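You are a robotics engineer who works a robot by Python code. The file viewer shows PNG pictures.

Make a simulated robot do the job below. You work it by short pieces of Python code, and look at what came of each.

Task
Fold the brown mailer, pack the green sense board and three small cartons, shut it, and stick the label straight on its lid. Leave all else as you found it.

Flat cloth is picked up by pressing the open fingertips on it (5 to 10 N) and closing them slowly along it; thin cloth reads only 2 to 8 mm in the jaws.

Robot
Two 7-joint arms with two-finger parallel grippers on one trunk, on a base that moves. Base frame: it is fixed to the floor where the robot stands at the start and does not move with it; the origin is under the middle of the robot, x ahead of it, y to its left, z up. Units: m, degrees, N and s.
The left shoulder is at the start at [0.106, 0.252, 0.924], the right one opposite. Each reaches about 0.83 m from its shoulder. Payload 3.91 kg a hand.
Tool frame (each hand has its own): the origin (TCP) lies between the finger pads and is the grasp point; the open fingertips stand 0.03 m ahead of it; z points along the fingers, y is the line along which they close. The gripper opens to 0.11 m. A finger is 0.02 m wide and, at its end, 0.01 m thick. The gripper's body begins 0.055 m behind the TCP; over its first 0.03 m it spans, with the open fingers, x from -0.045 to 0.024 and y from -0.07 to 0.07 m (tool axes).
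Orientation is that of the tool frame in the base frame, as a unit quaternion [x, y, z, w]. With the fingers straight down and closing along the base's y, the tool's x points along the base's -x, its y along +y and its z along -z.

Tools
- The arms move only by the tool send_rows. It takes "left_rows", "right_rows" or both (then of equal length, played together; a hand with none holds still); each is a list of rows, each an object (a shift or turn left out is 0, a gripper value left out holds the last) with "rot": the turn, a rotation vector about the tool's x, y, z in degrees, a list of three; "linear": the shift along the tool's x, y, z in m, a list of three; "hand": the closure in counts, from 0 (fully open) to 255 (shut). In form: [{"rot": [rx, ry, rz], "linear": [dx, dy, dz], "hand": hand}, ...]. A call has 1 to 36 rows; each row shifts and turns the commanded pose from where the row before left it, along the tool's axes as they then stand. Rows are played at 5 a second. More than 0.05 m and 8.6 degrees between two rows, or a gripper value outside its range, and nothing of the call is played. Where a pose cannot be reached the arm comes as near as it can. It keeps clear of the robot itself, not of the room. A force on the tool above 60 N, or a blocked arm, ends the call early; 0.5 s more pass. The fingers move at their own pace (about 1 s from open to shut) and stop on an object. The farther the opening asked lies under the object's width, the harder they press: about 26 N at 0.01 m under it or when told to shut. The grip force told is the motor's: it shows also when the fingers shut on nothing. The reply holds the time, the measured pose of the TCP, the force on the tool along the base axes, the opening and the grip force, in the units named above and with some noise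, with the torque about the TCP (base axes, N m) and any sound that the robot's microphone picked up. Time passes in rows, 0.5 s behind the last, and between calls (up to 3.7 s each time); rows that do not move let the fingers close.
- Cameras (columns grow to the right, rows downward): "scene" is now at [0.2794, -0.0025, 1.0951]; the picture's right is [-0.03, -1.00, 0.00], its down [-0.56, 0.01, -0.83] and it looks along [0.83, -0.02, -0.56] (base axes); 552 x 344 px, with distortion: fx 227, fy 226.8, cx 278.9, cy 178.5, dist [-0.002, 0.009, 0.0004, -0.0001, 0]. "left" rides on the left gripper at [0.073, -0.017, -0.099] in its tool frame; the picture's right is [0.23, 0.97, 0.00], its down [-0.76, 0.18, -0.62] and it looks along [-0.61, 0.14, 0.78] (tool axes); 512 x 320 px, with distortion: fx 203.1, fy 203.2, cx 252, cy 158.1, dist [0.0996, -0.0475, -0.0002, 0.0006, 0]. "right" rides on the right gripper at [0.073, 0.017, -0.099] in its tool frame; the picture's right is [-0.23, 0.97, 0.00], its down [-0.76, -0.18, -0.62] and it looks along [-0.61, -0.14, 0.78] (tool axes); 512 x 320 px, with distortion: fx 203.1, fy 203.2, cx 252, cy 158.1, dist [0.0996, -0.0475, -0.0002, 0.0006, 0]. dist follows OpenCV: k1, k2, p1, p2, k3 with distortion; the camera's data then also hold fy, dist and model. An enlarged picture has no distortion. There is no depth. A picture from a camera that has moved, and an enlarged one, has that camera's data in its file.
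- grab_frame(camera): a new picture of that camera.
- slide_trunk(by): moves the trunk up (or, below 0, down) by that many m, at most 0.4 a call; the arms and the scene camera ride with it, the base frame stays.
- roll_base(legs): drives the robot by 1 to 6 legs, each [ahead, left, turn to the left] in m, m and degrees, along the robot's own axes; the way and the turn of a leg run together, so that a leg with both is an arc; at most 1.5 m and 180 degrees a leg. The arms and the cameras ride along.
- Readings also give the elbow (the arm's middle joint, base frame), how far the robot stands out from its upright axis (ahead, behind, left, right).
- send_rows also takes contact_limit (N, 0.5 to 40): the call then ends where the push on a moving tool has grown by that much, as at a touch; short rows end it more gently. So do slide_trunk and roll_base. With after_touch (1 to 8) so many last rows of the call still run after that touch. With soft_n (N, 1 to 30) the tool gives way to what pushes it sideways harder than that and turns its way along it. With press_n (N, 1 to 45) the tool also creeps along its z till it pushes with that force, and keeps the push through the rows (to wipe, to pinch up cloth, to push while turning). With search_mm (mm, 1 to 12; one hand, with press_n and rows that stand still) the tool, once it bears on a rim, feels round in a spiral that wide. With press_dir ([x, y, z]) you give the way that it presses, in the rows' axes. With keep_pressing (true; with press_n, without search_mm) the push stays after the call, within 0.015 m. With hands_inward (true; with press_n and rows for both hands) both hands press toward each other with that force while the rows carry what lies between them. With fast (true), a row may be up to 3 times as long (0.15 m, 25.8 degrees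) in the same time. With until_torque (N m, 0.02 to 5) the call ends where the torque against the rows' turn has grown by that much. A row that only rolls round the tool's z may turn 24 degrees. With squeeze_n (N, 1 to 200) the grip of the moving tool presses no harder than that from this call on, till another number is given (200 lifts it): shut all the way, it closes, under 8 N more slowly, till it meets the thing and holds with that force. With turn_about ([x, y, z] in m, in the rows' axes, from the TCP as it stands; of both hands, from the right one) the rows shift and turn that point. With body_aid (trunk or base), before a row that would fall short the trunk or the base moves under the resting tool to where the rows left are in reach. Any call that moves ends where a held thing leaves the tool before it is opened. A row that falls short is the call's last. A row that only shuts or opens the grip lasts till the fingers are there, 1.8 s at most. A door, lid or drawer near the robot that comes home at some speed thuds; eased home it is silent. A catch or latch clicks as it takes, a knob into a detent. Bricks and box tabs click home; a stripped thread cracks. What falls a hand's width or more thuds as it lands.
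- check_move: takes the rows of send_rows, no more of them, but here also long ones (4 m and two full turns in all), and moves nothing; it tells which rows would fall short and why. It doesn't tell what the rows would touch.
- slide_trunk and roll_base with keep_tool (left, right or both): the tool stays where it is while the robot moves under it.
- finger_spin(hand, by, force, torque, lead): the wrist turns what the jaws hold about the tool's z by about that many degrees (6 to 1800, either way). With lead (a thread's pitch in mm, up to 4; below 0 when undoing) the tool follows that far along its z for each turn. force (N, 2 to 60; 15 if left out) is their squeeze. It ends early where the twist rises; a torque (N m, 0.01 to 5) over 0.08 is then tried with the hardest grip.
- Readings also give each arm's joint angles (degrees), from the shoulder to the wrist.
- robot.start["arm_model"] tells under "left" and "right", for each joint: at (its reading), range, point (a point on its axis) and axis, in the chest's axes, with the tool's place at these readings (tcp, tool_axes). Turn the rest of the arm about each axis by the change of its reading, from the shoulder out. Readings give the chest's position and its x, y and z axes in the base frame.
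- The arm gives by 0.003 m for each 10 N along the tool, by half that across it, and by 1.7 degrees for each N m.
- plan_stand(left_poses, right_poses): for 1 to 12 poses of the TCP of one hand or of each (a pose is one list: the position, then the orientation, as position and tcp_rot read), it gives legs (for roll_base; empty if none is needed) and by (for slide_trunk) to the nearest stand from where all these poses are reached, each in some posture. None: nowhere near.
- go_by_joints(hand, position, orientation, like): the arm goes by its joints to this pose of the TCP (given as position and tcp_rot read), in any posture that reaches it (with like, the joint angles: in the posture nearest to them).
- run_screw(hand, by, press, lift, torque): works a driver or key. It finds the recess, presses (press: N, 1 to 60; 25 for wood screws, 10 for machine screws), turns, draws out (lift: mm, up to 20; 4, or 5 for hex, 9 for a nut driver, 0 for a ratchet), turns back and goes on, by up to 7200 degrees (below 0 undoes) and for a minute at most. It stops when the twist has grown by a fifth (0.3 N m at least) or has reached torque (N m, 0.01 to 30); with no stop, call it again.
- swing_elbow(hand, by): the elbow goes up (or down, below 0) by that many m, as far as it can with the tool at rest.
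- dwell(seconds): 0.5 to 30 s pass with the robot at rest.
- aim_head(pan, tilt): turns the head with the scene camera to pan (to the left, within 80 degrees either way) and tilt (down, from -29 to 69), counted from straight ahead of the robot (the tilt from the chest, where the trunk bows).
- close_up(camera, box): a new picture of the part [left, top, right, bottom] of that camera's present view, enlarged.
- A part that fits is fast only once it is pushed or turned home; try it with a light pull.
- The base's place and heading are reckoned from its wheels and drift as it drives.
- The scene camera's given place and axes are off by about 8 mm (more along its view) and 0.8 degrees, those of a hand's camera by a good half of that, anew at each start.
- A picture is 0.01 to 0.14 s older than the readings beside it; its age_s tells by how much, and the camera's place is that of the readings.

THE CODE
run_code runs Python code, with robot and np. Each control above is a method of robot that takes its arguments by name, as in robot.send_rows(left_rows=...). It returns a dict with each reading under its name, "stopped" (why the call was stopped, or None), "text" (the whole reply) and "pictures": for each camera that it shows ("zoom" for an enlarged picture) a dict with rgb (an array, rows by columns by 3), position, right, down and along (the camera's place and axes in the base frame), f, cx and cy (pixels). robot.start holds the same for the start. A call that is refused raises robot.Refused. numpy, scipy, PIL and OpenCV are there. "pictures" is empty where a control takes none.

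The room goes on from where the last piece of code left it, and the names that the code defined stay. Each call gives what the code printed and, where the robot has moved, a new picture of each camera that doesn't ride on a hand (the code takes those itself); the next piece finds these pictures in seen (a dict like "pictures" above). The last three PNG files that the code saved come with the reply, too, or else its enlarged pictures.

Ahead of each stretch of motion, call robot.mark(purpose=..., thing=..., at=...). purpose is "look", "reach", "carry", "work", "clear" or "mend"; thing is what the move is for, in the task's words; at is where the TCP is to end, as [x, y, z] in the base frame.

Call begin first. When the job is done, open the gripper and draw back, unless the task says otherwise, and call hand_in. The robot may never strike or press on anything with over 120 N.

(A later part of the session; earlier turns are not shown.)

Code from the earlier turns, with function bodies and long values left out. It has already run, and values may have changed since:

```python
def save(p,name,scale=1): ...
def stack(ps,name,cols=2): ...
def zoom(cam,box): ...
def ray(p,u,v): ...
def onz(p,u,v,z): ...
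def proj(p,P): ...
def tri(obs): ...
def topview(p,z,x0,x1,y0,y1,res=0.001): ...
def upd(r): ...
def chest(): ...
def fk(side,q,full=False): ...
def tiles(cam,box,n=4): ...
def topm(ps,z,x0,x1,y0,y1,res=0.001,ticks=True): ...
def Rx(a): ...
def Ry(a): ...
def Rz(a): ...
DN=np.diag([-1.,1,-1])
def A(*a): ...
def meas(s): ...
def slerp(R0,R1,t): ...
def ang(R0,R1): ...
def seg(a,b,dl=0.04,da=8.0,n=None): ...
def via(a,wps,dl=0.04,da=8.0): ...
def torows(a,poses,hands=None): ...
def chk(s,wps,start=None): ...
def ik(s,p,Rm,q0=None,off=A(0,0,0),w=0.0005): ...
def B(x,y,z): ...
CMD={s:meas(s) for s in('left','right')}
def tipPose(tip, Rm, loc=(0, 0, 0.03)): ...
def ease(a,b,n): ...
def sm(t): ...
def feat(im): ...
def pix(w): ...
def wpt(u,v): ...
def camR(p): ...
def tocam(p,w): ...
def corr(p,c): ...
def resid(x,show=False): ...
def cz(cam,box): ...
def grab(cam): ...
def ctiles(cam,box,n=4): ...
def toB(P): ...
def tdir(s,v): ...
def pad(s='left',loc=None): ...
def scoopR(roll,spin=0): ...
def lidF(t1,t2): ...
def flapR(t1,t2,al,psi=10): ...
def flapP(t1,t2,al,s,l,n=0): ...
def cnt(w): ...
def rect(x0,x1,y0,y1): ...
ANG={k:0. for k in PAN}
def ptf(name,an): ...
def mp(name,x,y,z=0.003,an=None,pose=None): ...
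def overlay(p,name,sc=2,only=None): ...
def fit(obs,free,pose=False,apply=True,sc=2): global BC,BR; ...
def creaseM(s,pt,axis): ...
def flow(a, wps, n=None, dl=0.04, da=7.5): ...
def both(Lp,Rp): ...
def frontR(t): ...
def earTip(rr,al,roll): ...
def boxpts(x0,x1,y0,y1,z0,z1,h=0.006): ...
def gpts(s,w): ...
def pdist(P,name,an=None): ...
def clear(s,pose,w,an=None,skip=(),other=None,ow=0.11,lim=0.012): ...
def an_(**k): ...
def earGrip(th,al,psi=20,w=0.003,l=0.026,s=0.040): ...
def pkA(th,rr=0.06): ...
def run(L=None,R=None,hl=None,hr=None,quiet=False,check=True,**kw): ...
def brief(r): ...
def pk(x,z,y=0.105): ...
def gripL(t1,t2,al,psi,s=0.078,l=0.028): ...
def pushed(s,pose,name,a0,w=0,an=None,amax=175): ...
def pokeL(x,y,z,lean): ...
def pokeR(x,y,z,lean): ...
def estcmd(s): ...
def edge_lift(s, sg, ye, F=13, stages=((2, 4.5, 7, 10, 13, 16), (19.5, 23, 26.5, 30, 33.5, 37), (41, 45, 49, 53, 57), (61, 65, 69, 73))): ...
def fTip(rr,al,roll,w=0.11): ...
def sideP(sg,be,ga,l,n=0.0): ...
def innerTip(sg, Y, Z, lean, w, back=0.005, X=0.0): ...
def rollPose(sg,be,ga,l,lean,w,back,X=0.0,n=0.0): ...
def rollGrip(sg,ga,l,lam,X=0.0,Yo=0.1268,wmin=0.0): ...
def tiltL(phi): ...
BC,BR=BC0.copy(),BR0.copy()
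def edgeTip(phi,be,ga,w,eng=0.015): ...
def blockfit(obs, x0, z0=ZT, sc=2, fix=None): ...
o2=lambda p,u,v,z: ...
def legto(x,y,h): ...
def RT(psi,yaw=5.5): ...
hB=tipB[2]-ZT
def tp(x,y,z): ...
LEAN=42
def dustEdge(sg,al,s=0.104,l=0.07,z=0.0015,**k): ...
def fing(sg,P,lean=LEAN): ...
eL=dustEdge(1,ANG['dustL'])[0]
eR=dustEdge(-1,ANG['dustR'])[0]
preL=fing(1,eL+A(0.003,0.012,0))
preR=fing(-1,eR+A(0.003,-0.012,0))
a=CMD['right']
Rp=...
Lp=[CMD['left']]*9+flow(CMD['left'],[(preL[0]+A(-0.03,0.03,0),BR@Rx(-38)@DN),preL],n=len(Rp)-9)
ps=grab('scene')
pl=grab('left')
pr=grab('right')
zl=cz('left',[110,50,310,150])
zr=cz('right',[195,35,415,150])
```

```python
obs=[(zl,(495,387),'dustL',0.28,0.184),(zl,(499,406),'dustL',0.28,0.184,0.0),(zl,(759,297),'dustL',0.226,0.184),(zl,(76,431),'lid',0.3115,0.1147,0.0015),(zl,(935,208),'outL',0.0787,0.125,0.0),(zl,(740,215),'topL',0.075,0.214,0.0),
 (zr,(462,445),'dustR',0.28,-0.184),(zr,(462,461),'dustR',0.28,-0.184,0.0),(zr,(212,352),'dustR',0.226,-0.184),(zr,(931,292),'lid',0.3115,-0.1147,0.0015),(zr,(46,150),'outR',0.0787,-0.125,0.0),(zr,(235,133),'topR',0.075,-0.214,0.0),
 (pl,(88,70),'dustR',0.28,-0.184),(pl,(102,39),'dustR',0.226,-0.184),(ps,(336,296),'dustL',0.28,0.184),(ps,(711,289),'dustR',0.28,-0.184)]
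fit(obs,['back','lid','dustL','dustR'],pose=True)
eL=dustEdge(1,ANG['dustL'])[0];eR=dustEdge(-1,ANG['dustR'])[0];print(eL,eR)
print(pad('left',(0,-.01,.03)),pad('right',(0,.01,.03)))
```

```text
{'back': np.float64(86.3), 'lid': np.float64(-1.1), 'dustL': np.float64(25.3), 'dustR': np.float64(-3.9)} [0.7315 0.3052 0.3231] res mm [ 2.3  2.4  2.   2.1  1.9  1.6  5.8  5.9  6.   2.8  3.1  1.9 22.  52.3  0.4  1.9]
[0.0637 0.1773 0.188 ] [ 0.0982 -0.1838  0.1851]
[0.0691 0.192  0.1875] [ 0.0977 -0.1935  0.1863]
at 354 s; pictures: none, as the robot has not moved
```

```python
obs=[o for o in obs if o[0] is not pl]+[(pl,(102,39),'dustR',0.28,-0.184)]
fit(obs,['back','lid','dustL','dustR'],pose=True)
RN=BR@DN
eL=dustEdge(1,ANG['dustL'])[0];eR=dustEdge(-1,ANG['dustR'])[0];print(eL,eR)
print(pad('left',(0,-.01,.03)),pad('right',(0,.01,.03)))
b0,l0,aL,aR=ANG['back'],ANG['lid'],ANG['dustL'],ANG['dustR']
def fingAt(sg,al,back,lid):
    # fingertip (20 mm wide) against the flap: on its edge up to 90 deg, on its face by the rear corner beyond
    P,an=dustEdge(sg,al,z=0.0 if al>15 else 0.0015,back=back,lid=lid)
    P=P+A(0.004,0,0)
    if al>90: P[1]=dustEdge(sg,al,l=0.056,z=0.0,back=back,lid=lid)[0][1]
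    return P,an
ALs=[(aL,aR),(33,6),(42,13),(50,22),(57,33),(63,44),(69,55),(75,66),(81,76),(87,85),(94,93),(100,100)]
P1=[(fingAt(1,x,b0,l0)[0],fingAt(-1,y,b0,l0)[0]) for x,y in ALs]
for a_,b_ in P1: print(a_.round(4),b_.round(4))
def swingAt(sg,back,lid):
    P,an=dustEdge(sg,100,s=0.104,l=0.056,z=0.0,back=back,lid=lid);return P+A(-0.01,0,0),an
TH=[(86.5,3),(87,8),(87.5,14),(88,20),(88,26),(88,32),(88,38),(88,44),(88,49)]
P2=[(swingAt(1,*t)[0],swingAt(-1,*t)[0]) for t in TH]
for (a_,b_),t in zip(P2,TH):
    an=an_(back=t[0],lid=t[1],dustL=100,dustR=100);print(a_.round(4),clear('left',fing(1,a_),0,an,skip=('dustL',),other=fing(-1,b_),ow=0))
print(both([fing(1,p[0]) for p in P1+P2],[fing(-1,p[1]) for p in P1+P2]))
```

```text
{'back': np.float64(87.0), 'lid': np.float64(-2.5), 'dustL': np.float64(26.4), 'dustR': np.float64(-2.1)} [ 0.7305  0.3067 -0.2959] res mm [2.  2.2 2.2 2.7 2.6 1.  2.  2.  1.1 1.7 1.1 1.4 0.2 2.  1.8]
[0.0626 0.1767 0.1884] [ 0.0961 -0.184   0.1852]
[0.0681 0.1912 0.1875] [ 0.1008 -0.1939  0.1863]
[0.0679 0.1774 0.1883] [ 0.1001 -0.184   0.1852]
[0.0608 0.1735 0.1889] [ 0.0903 -0.1836  0.1861]
[0.052  0.167  0.1898] [ 0.0819 -0.1822  0.1869]
[0.0451 0.1601 0.1904] [ 0.0728 -0.1795  0.1878]
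[0.0399 0.1534 0.1909] [ 0.0608 -0.1735  0.1889]
[0.0361 0.1471 0.1913] [ 0.0502 -0.1654  0.1899]
[0.033  0.1405 0.1916] [ 0.0413 -0.1554  0.1908]
[0.0306 0.1336 0.1918] [ 0.0345 -0.1438  0.1914]
[0.029  0.1264 0.192 ] [ 0.0303 -0.1324  0.1919]
[0.028  0.1192 0.1921] [ 0.0283 -0.1216  0.192 ]
[0.0279 0.1116 0.1921] [ 0.0279 -0.1126  0.1921]
[0.0287 0.1058 0.192 ] [ 0.0287 -0.1058  0.192 ]
[0.0199 0.1058 0.1863] {'tab': 0.173}
[0.0094 0.1058 0.1807] {'tab': 0.167}
[-0.002   0.1058  0.1728] {'tab': 0.159}
[-0.0125  0.1058  0.1637] {'tab': 0.15}
[-0.0206  0.1058  0.1544] {'tab': 0.141}
[-0.0277  0.1058  0.1443] {'tab': 0.131}
[-0.0336  0.1058  0.1335] {'tab': 0.12}
[-0.0385  0.1058  0.1222] {'tab': 0.109}
[-0.0415  0.1058  0.1124] {'tab': 0.099}
every row is in reach
at 354 s; pictures: scene
```

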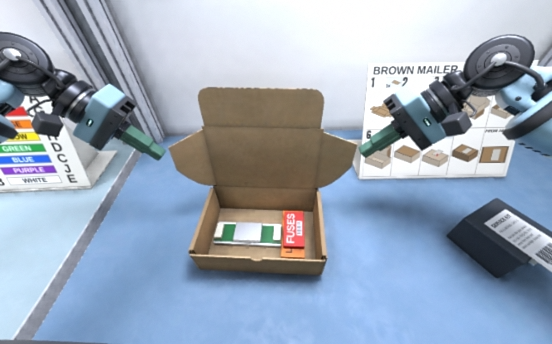

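```python
bR=[0.003,0.0035,0.0035,0.003,0.002,0.001,0.001,0.001,0.001,0.001,0.001,0.001]
Lp=[fing(1,P1[0][0]+A(-0.001,0.004,0)),fing(1,P1[0][0]+A(-0.001,-0.001,0))]+[fing(1,p[0]+A(-0.001,-0.001,0)) for p in P1[1:]]
Rp=[fing(-1,P1[0][1]+A(0,-0.002,0)),fing(-1,P1[0][1]+A(0,0.002,0))]+[fing(-1,p[1]+A(0.002 if i==0 else 0,b,0)) for i,(p,b) in enumerate(zip(P1[1:],bR[1:]))]
robot.mark(purpose='work',thing='brown mailer',at=Rp[-1][0].tolist())
r=run(L=Lp[:6],R=Rp[:6])
ANG.update(dustL=57,dustR=33)
ps=cz('scene',[140,70,385,290]);pl=grab('left');pr=grab('right')
overlay(ps,'s.png');overlay(pl,'l.png');overlay(pr,'r.png')
```

```text
t=355.6 
 l B=[0.0381 0.1805 0.2067] F=[-1.7, 2.3, -0.2] T=[0.05, -0.01, -0.07] w=0.0002 g=20 q=[104, 62, -66, 103, -61, 77, -140] 
 r B=[ 0.0609 -0.1996  0.2055] F=[0.4, -3.0, 0.5] T=[-0.04, -0.01, 0.01] w=0.0003 g=21 q=[106, 48, -68, 102, -68, 72, -129]
 >> stops so far: 1, the hardest at 81 N
at 356 s; pictures: scene, s.png, l.png, r.png
```

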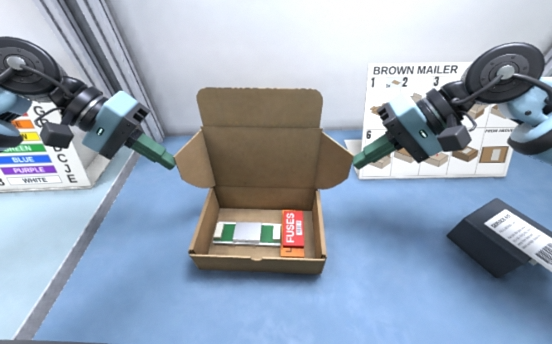

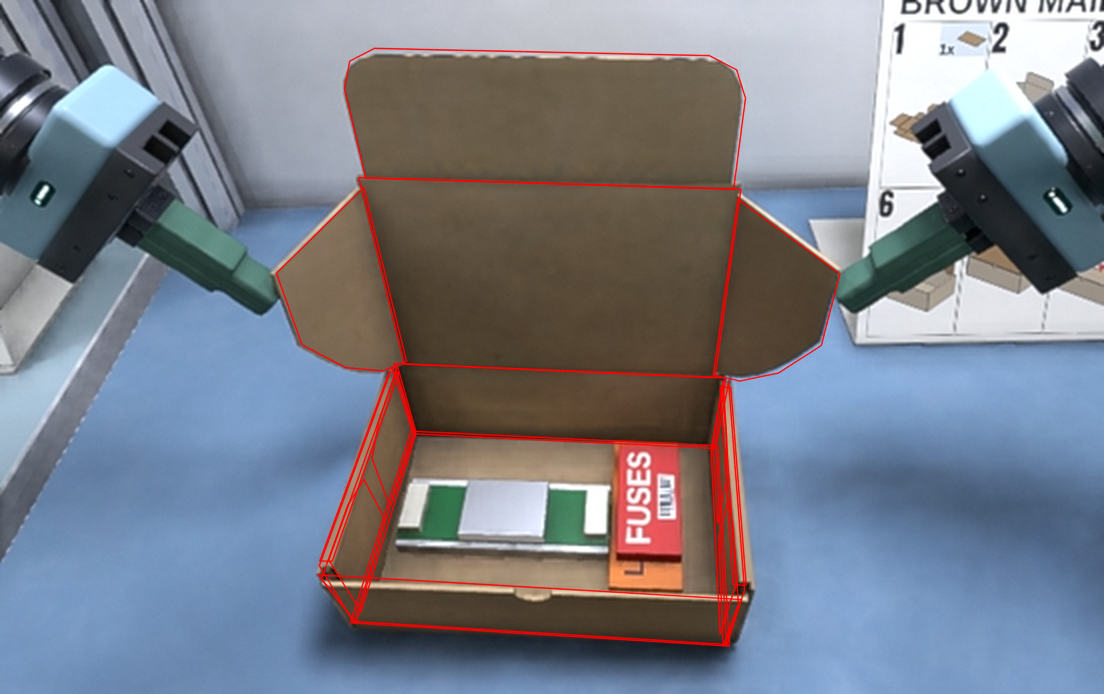

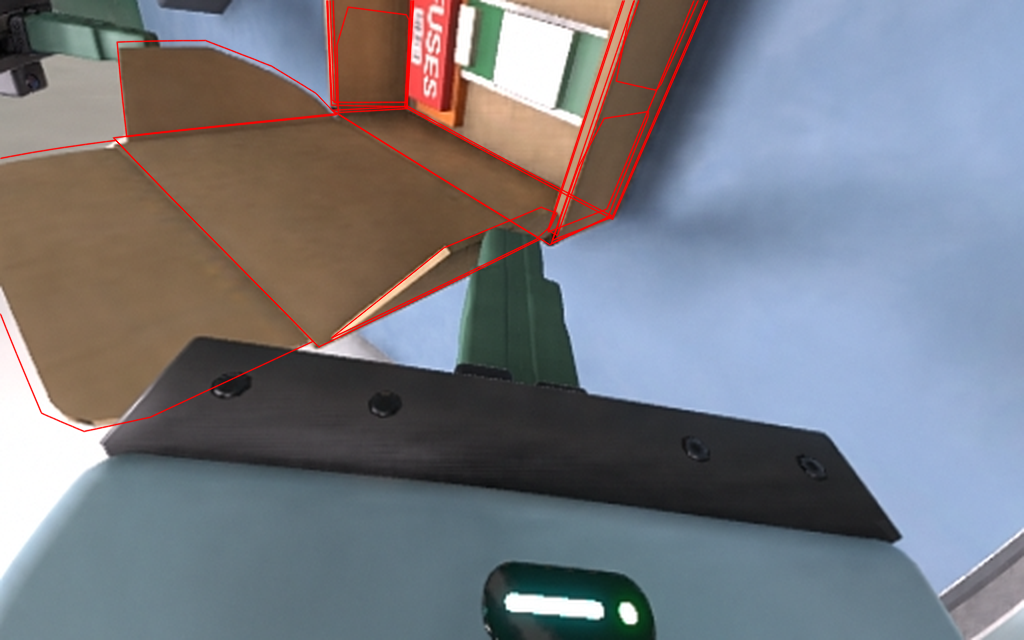

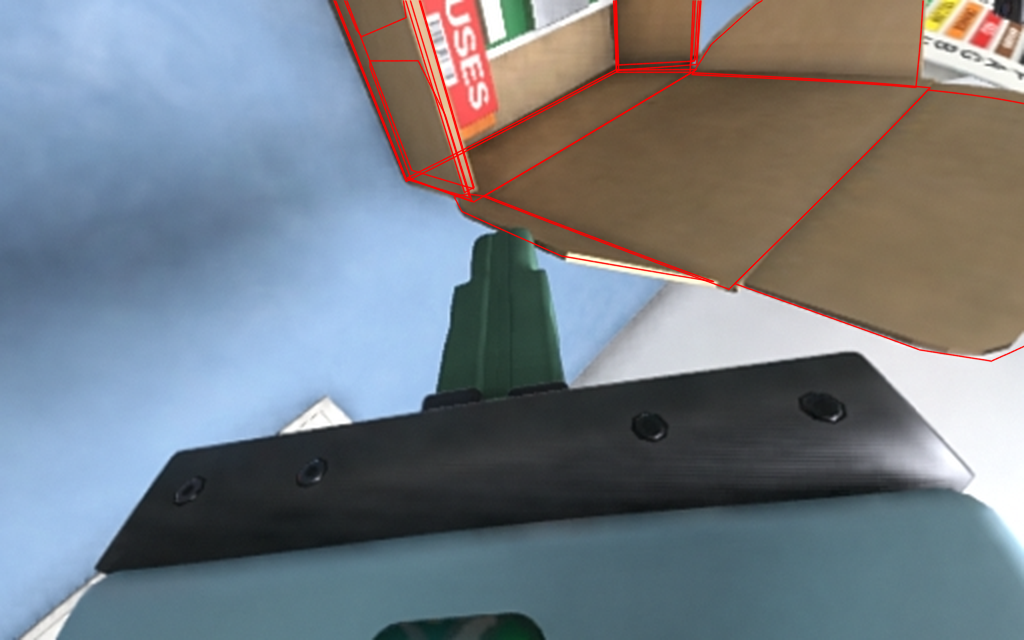

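```python
r=run(L=Lp[6:],R=Rp[6:])
ANG.update(dustL=100,dustR=100)
ps=cz('scene',[140,70,385,290]);pl=grab('left');pr=grab('right')
overlay(ps,'s.png');overlay(pl,'l.png');overlay(pr,'r.png')
```

```text
t=357.4 
 l B=[0.0281 0.1339 0.2073] F=[1.4, 2.6, -0.6] T=[0.05, -0.01, 0.03] w=0.0002 g=20 q=[105, 58, -67, 108, -64, 73, -133] 
 r B=[ 0.029  -0.1309  0.208 ] F=[0.7, -2.3, -0.8] T=[-0.02, 0.03, -0.03] w=0.0003 g=21 q=[108, 42, -72, 108, -74, 66, -116]
 >> stops so far: 1, the hardest at 81 N
at 357 s; pictures: scene, s.png, l.png, r.png
```

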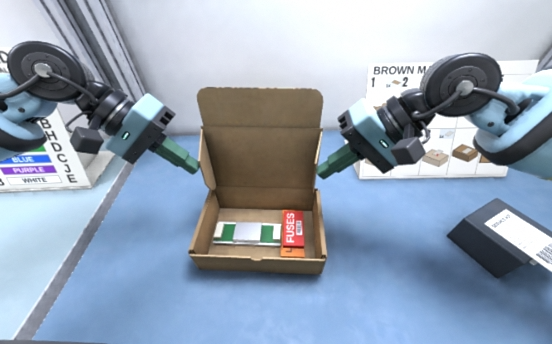

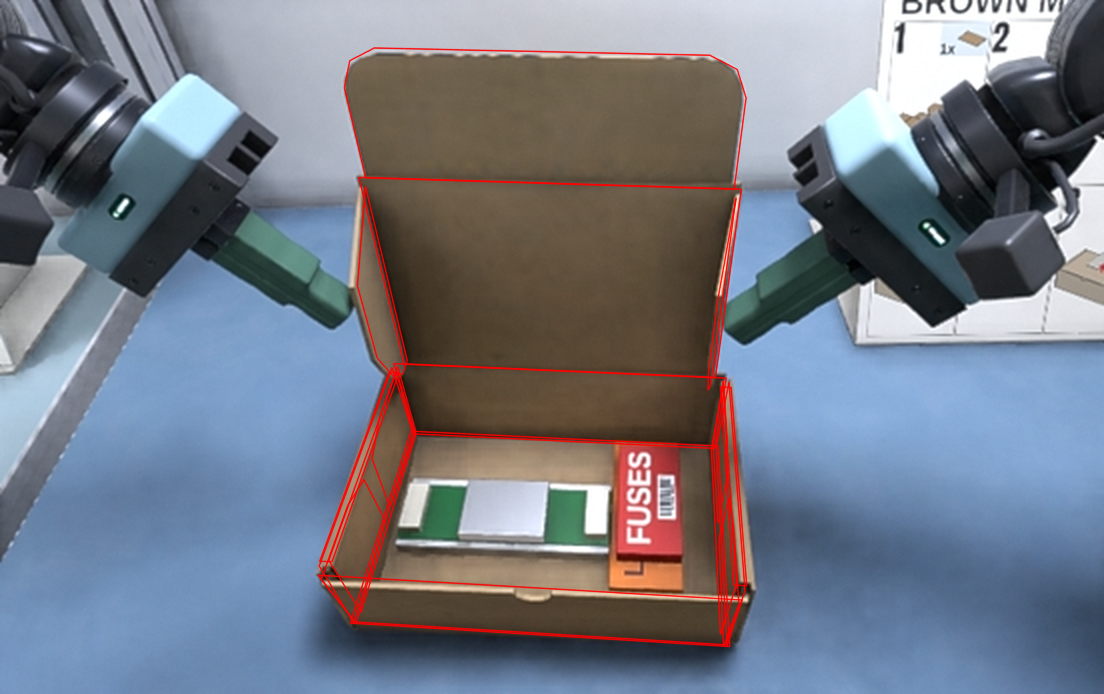

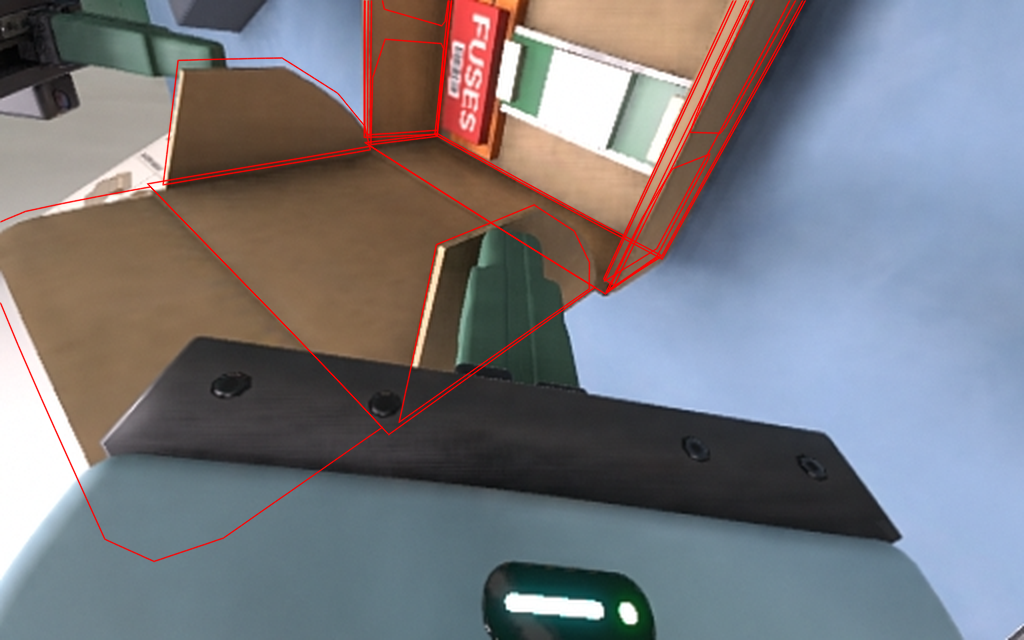

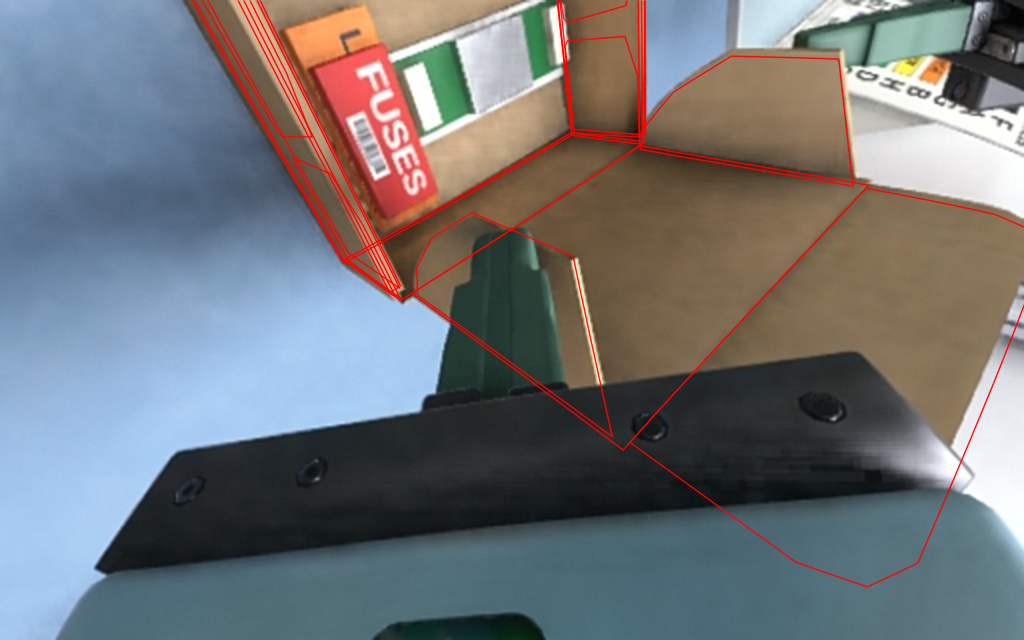

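```python
Lp=[fing(1,p[0]+A(-0.0005,-0.002,0)) for p in P2];Rp=[fing(-1,p[1]+A(0,0.001,0)) for p in P2]
r=run(L=Lp[:4],R=Rp[:4])
ANG.update(back=88,lid=20)
ps=cz('scene',[140,70,385,290]);pl=grab('left');pr=grab('right')
overlay(ps,'s.png');overlay(pl,'l.png');overlay(pr,'r.png')
```

```text
t=358.7 
 l B=[-0.0137  0.1312  0.1786] F=[0.6, 0.7, -0.7] T=[0.0, 0.01, 0.0] w=0.0002 g=20 q=[100, 64, -68, 118, -66, 68, -131] 
 r B=[-0.0129 -0.1297  0.1801] F=[0.3, -0.2, 0.2] T=[-0.02, -0.01, -0.01] w=0.0003 g=20 q=[105, 46, -73, 118, -78, 62, -111]
 >> stops so far: 1, the hardest at 81 N
at 359 s; pictures: scene, s.png, l.png, r.png
```

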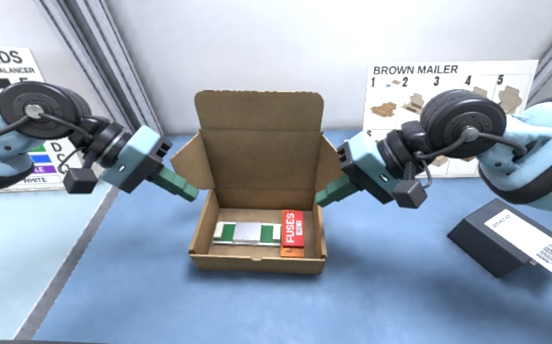

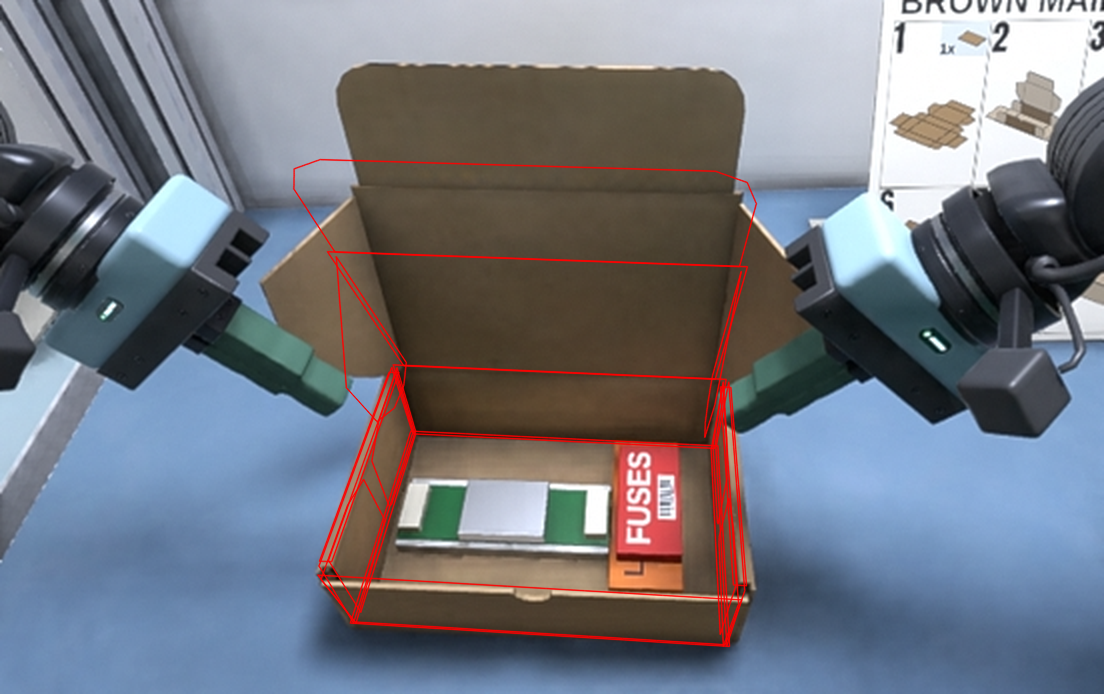

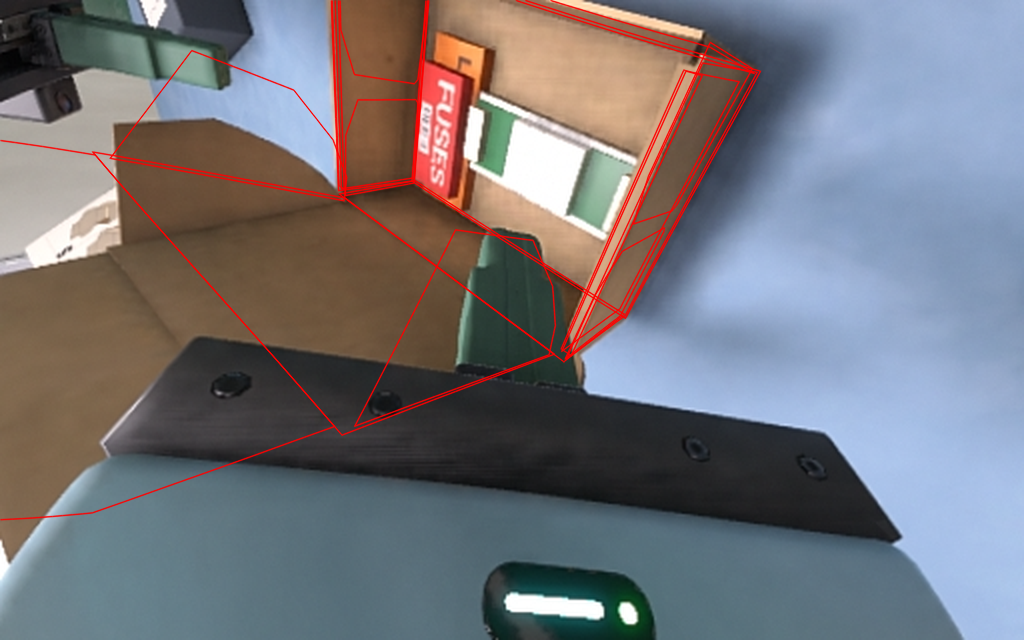

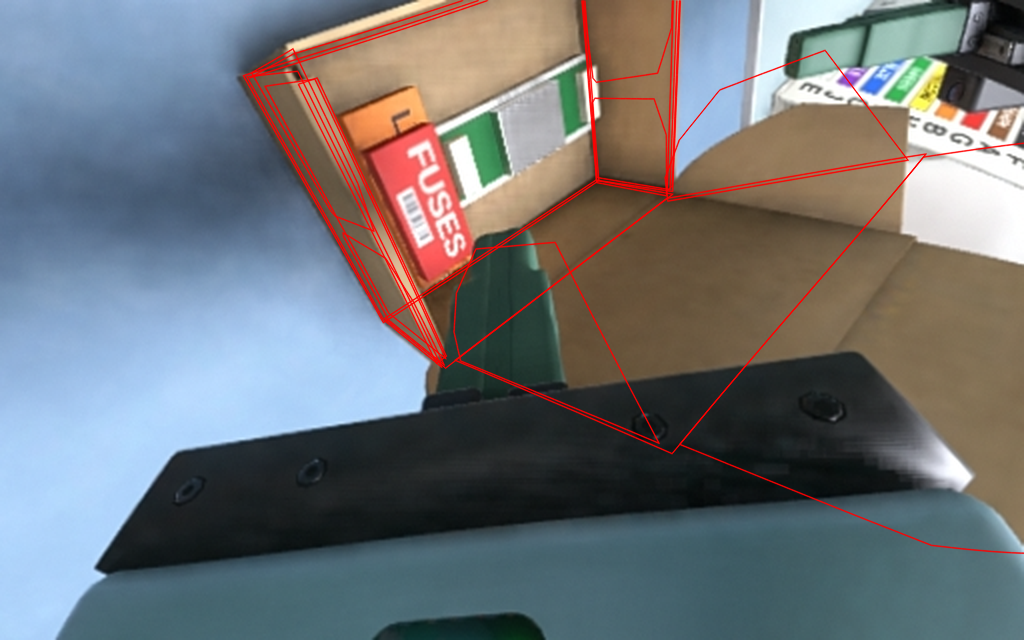

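```python
ANG.update(dustL=50,dustR=50,lid=0,back=87)
fit([(ps,(262,282),'dustL',0.28,0.184),(ps,(353,186),'lid',0.3115,0.1147),(ps,(742,194),'lid',0.3115,-0.1147),(pl,(115,124),'dustR',0.28,-0.184),(pl,(214,119),'dustR',0.226,-0.184),(pl,(108,251),'lid',0.3115,-0.1147),(pr,(908,109),'dustL',0.28,0.184),(pr,(808,105),'dustL',0.226,0.184),(pr,(916,236),'lid',0.3115,0.1147)],['lid','dustL','dustR'])
RHO=58
def RS(sg,rho=RHO,lean=LEAN): return BR@Rx(-sg*lean)@Rz(sg*rho)@DN
def strad(sg,P,w,rho=RHO,lean=LEAN): return tipPose(B(*P),RS(sg,rho,lean),(0.009,sg*w/2,0.029))   # front finger's inner corner at P
def rearC(sg,pose,w): return toB(pose[0]+pose[1]@A(0.009,-sg*w/2,0.029))
def faceP(sg,al,l,s,back,lid): return dustEdge(sg,al,s=s,l=l,z=0.0,back=back,lid=lid)
def lidN(P,an):
    Rm,t=ptf('lid',an);q=(np.array(P)-t)@Rm;return q[0]-0.16,q[1],q[2]
b0,l0=ANG['back'],ANG['lid']
path={1:[],-1:[]};WS=[]
steps=[(None,.055,.072,b0,l0),(58,.055,.072,b0,l0),(68,.055,.072,b0,l0),(78,.055,.072,b0,l0),(88,.054,.072,b0,l0),(97,.053,.067,b0,l0)]
for al,l,w,bk,ld in steps:
    for sg in(1,-1):
        a_=ANG['dustL' if sg>0 else 'dustR'] if al is None else al
        P,an=faceP(sg,a_,l,0.102,bk,ld);path[sg].append((strad(sg,P,w),w,an))
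for bk,ld in[(87.5,4),(88,9),(88,15),(88,21),(88,27),(88,33),(88,39),(88,45),(88,50)]:
    w=0.06
    for sg in(1,-1):
        f=lambda l:lidN(rearC(sg,strad(sg,faceP(sg,97,l,0.104,bk,ld)[0],w),w),an_(back=bk,lid=ld))[2]
        from scipy.optimize import brentq
        l=brentq(f,0.02,0.08);P,an=faceP(sg,97,l,0.104,bk,ld);path[sg].append((strad(sg,P,w),w,an))
for (p,w,an),(q,_,an2) in zip(path[1],path[-1]):
    an=dict(an);an['dustR']=an2['dustR']
    print(toB(p[0]).round(3),w,np.round(lidN(rearC(1,p,w),an),3),clear('left',p,w,an,skip=('dustL',),other=q,ow=w),clear('right',q,w,an,skip=('dustR','lid'),other=p,ow=w))
```

```text
{'lid': np.float64(1.5), 'dustL': np.float64(52.2), 'dustR': np.float64(44.0)} None res mm [2.1 0.2 2.3 0.5 0.4 6.  4.5 6.5 4.9]
[0.079 0.16  0.214] 0.072 [ 0.129  0.121 -0.016] {'tab': 0.17} {'tab': 0.17}
[0.076 0.155 0.214] 0.072 [ 0.129  0.116 -0.013] {'tab': 0.17} {'tab': 0.17}
[0.071 0.147 0.214] 0.072 [ 0.129  0.108 -0.008] {'tab': 0.17} {'tab': 0.17}
[0.068 0.138 0.214] 0.072 [ 0.129  0.099 -0.005] {'tab': 0.17, 'f:lid': 0.004, 'f:tuck': 0.007} {'tab': 0.17, 'f:tuck': 0.007}
[0.068 0.128 0.214] 0.072 [ 0.129  0.089 -0.005] {'tab': 0.17, 'f:lid': 0.004, 'f:tuck': 0.004} {'tab': 0.17, 'f:tuck': 0.004}
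[0.067 0.121 0.214] 0.067 [ 0.127  0.083 -0.002] {'tab': 0.17, 'f:lid': 0.001, 'f:tuck': 0.001} {'tab': 0.17, 'f:tuck': 0.001}
[0.061 0.123 0.212] 0.06 [0.124 0.086 0.   ] {'tab': 0.17, 'f:lid': 0.0, 'f:tuck': 0.001} {'tab': 0.17, 'f:tuck': 0.001}
[0.049 0.122 0.206] 0.06 [0.119 0.086 0.   ] {'tab': 0.164, 'f:lid': 0.0, 'f:tuck': 0.004} {'tab': 0.164, 'f:tuck': 0.004}
[0.038 0.122 0.198] 0.06 [ 0.113  0.085 -0.   ] {'tab': 0.156, 'f:lid': 0.0} {'tab': 0.156}
[0.028 0.122 0.19 ] 0.06 [0.108 0.085 0.   ] {'tab': 0.148, 'f:lid': 0.0} {'tab': 0.148}
[0.02  0.122 0.181] 0.06 [ 0.102  0.085 -0.   ] {'tab': 0.138, 'f:lid': 0.0} {'tab': 0.138}
[0.013 0.122 0.171] 0.06 [ 0.096  0.085 -0.   ] {'tab': 0.129, 'f:lid': 0.0} {'tab': 0.129}
[0.008 0.122 0.161] 0.06 [0.09  0.086 0.   ] {'tab': 0.119, 'f:lid': 0.0} {'tab': 0.119}
[0.005 0.123 0.151] 0.06 [0.085 0.086 0.   ] {'tab': 0.109, 'f:lid': 0.0} {'tab': 0.109}
[0.003 0.123 0.143] 0.06 [0.08  0.086 0.   ] {'tab': 0.101, 'f:lid': 0.0} {'tab': 0.101}
at 359 s; pictures: none, as the robot has not moved
```

```python
ap={}
for sg,s in((1,'left'),(-1,'right')):
    p0=path[sg][0][0];c=CMD[s]
    o=lambda dx,dy,dz=0:BR@A(dx,sg*dy,dz)
    ap[sg]=flow(c,[(c[0]+o(-0.004,0.05,0.012),RS(sg,10)),(B(0.015,sg*0.232,0.21),RS(sg,36)),(p0[0]+o(-0.004,0.072),p0[1]),(p0[0]+o(0,0.016),p0[1])],n=12)
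Wa=[0,0,0,0.015,0.035,0.055]+[0.072]*6
for i,w in enumerate(Wa): print(toB(ap[1][i][0]).round(3),clear('left',ap[1][i],w,other=ap[-1][i],lim=0.02),clear('right',ap[-1][i],w,other=ap[1][i],lim=0.02))
print(both(ap[1]+[x[0] for x in path[1]],ap[-1]+[x[0] for x in path[-1]]))
```

```text
[-0.016  0.164  0.187] {'tab': 0.157} {'tab': 0.157}
[-0.017  0.186  0.193] {'tab': 0.162} {'tab': 0.162}
[-0.014  0.202  0.198] {'tab': 0.167} {'tab': 0.167}
[-0.007  0.216  0.203] {'tab': 0.167} {'tab': 0.167}
[0.002 0.226 0.207] {'tab': 0.165} {'tab': 0.165}
[0.012 0.232 0.209] {'tab': 0.163} {'tab': 0.163}
[0.024 0.232 0.211] {'tab': 0.161} {'tab': 0.161}
[0.044 0.232 0.213] {'tab': 0.164} {'tab': 0.164}
[0.063 0.232 0.214] {'tab': 0.167} {'tab': 0.167}
[0.074 0.232 0.214] {'tab': 0.17} {'tab': 0.169}
[0.078 0.216 0.214] {'tab': 0.17} {'tab': 0.17}
[0.079 0.176 0.214] {'tab': 0.17, 'f:dustL': 0.01} {'tab': 0.17, 'f:dustR': 0.008}
every row is in reach
at 359 s; pictures: scene
```

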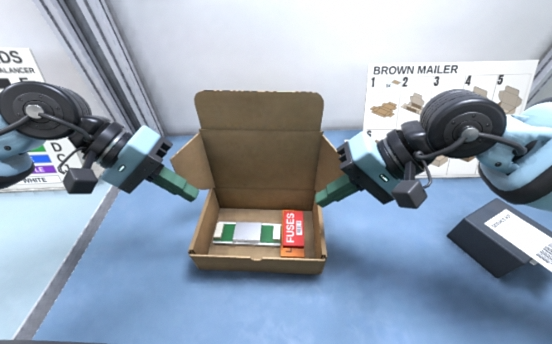

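```python
robot.mark(purpose='mend',thing='brown mailer',at=ap[-1][-1][0].tolist())
r=run(L=ap[1],R=ap[-1],hl=[cnt(w) for w in Wa],hr=[cnt(w) for w in Wa])
ps=cz('scene',[140,70,385,290]);pl=grab('left');pr=grab('right')
overlay(ps,'s.png');overlay(pl,'l.png');overlay(pr,'r.png')
```

```text
t=361.7 
 l B=[0.0791 0.1755 0.213 ] F=[-0.1, -0.4, -0.1] T=[-0.01, 0.03, 0.0] w=0.0718 g=0 q=[109, 56, -72, 93, -60, 78, -86] 
 r B=[ 0.0839 -0.1809  0.2144] F=[0.3, -0.4, 0.3] T=[0.01, 0.04, 0.0] w=0.0726 g=0 q=[112, 44, -75, 95, -65, 70, -73]
 >> stops so far: 1, the hardest at 81 N
at 362 s; pictures: scene, s.png, l.png, r.png
```

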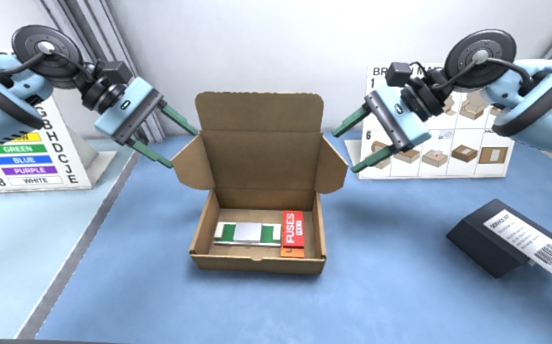

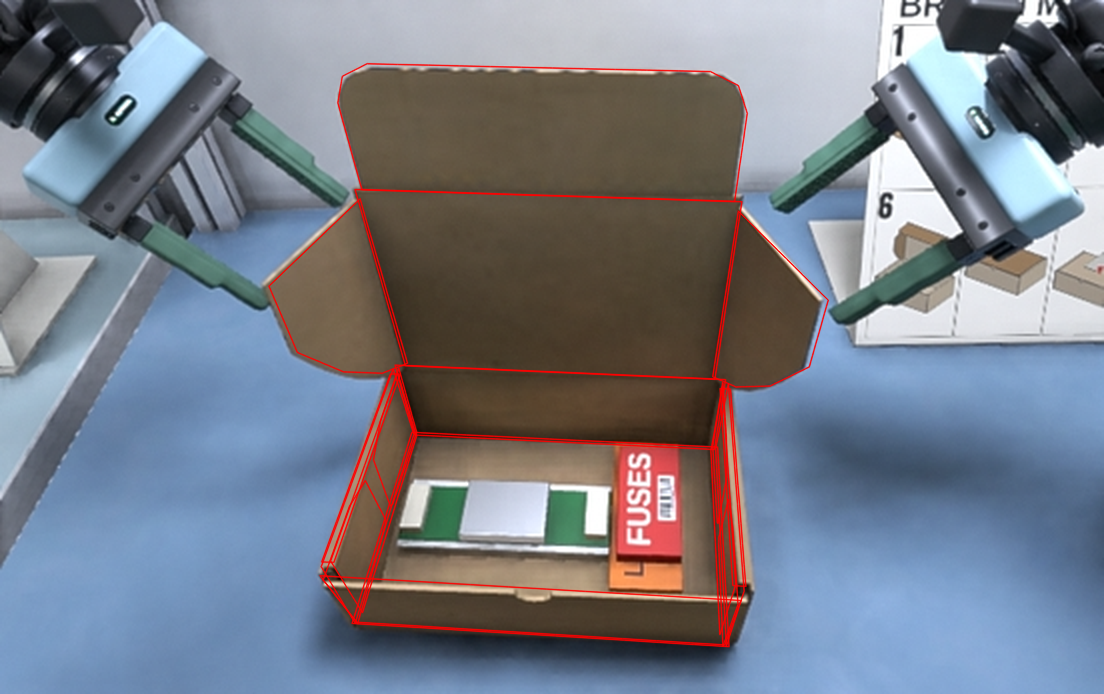

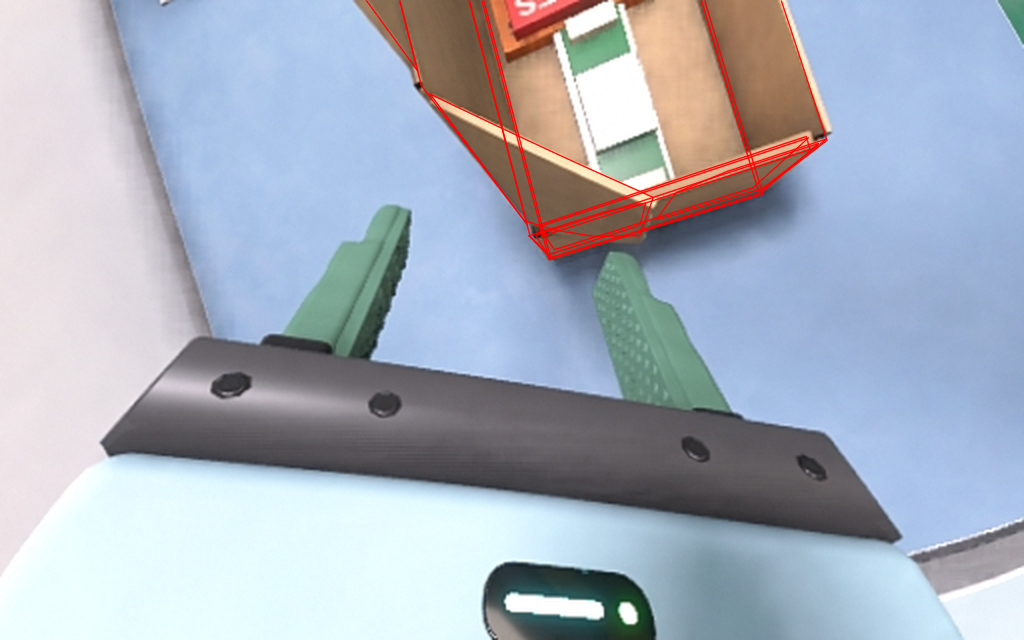

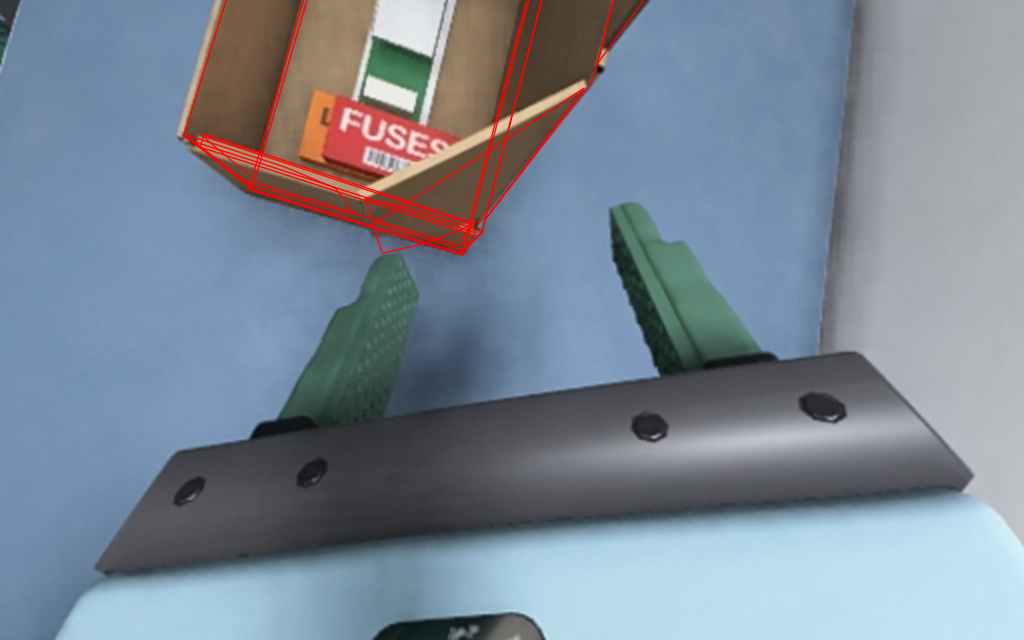

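```python
Lp=[x[0] for x in path[1]];Rp=[x[0] for x in path[-1]];Ws=[cnt(x[1]) for x in path[1]]
robot.mark(purpose='work',thing='brown mailer',at=Rp[-1][0].tolist())
r=run(L=Lp[:8],R=Rp[:8],hl=Ws[:8],hr=Ws[:8])
ANG.update(dustL=97,dustR=97,back=88,lid=9)
ps=cz('scene',[140,70,385,290]);pl=grab('left');pr=grab('right')
overlay(ps,'s.png');overlay(pl,'l.png');overlay(pr,'r.png')
```

```text
t=364.3 
 l B=[0.0485 0.1243 0.2049] F=[0.8, 1.4, -0.7] T=[0.01, 0.02, -0.07] w=0.0605 g=0 q=[108, 55, -72, 103, -63, 72, -77] 
 r B=[ 0.0498 -0.1218  0.2074] F=[1.8, -2.2, 1.1] T=[0.0, -0.03, 0.0] w=0.0599 g=1 q=[112, 40, -77, 104, -71, 64, -61]
 >> stops so far: 1, the hardest at 81 N
at 364 s; pictures: scene, s.png, l.png, r.png
```

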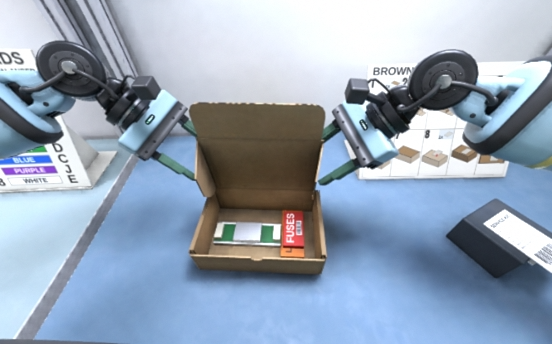

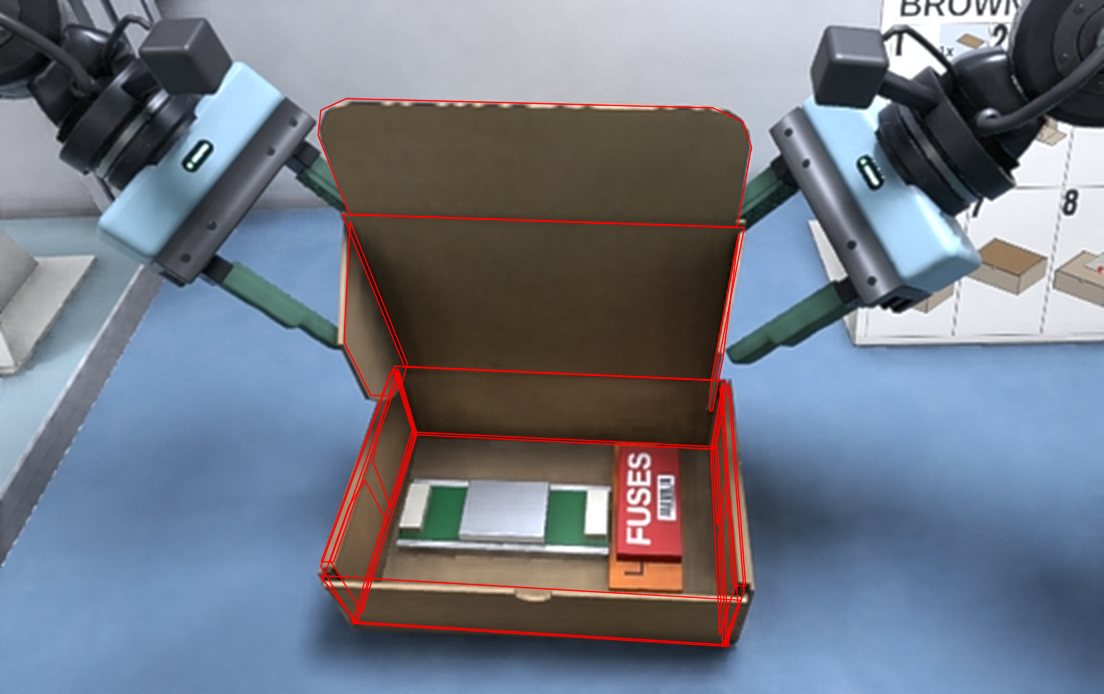

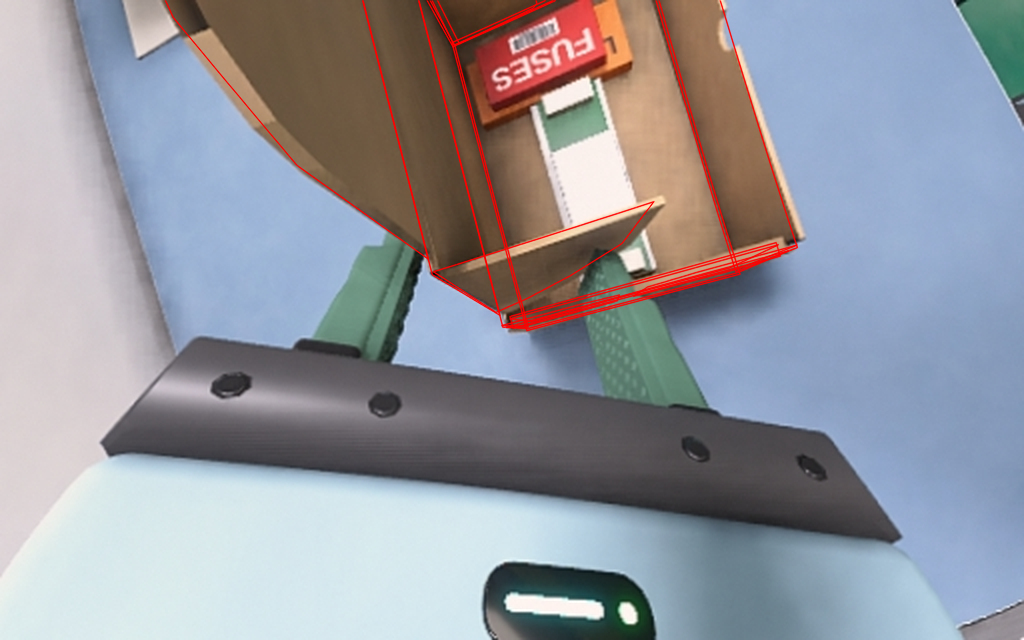

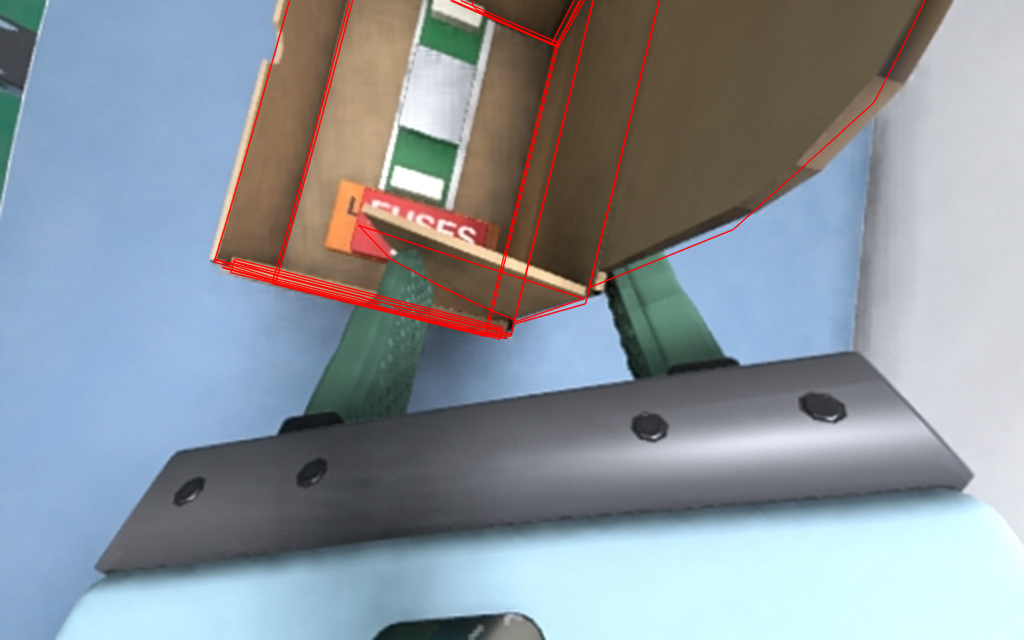

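```python
r=run(L=[(p[0]+BR@A(0,-0.001,0),p[1]) for p in Lp[8:]],R=Rp[8:])
ANG.update(lid=50)
ps=cz('scene',[140,110,385,290]);pl=grab('left');pr=grab('right')
overlay(ps,'s.png');overlay(pl,'l.png');overlay(pr,'r.png')
```

```text
t=366.1 
 l B=[0.0022 0.1226 0.1432] F=[-0.3, 1.2, -0.7] T=[0.03, 0.03, -0.08] w=0.0603 g=0 q=[103, 62, -76, 114, -67, 62, -77] 
 r B=[ 0.0043 -0.1227  0.1456] F=[0.8, -0.9, 4.1] T=[0.09, -0.15, 0.01] w=0.0604 g=1 q=[107, 45, -81, 115, -78, 55, -58]
 >> stops so far: 1, the hardest at 81 N
at 366 s; pictures: scene, s.png, l.png, r.png
```

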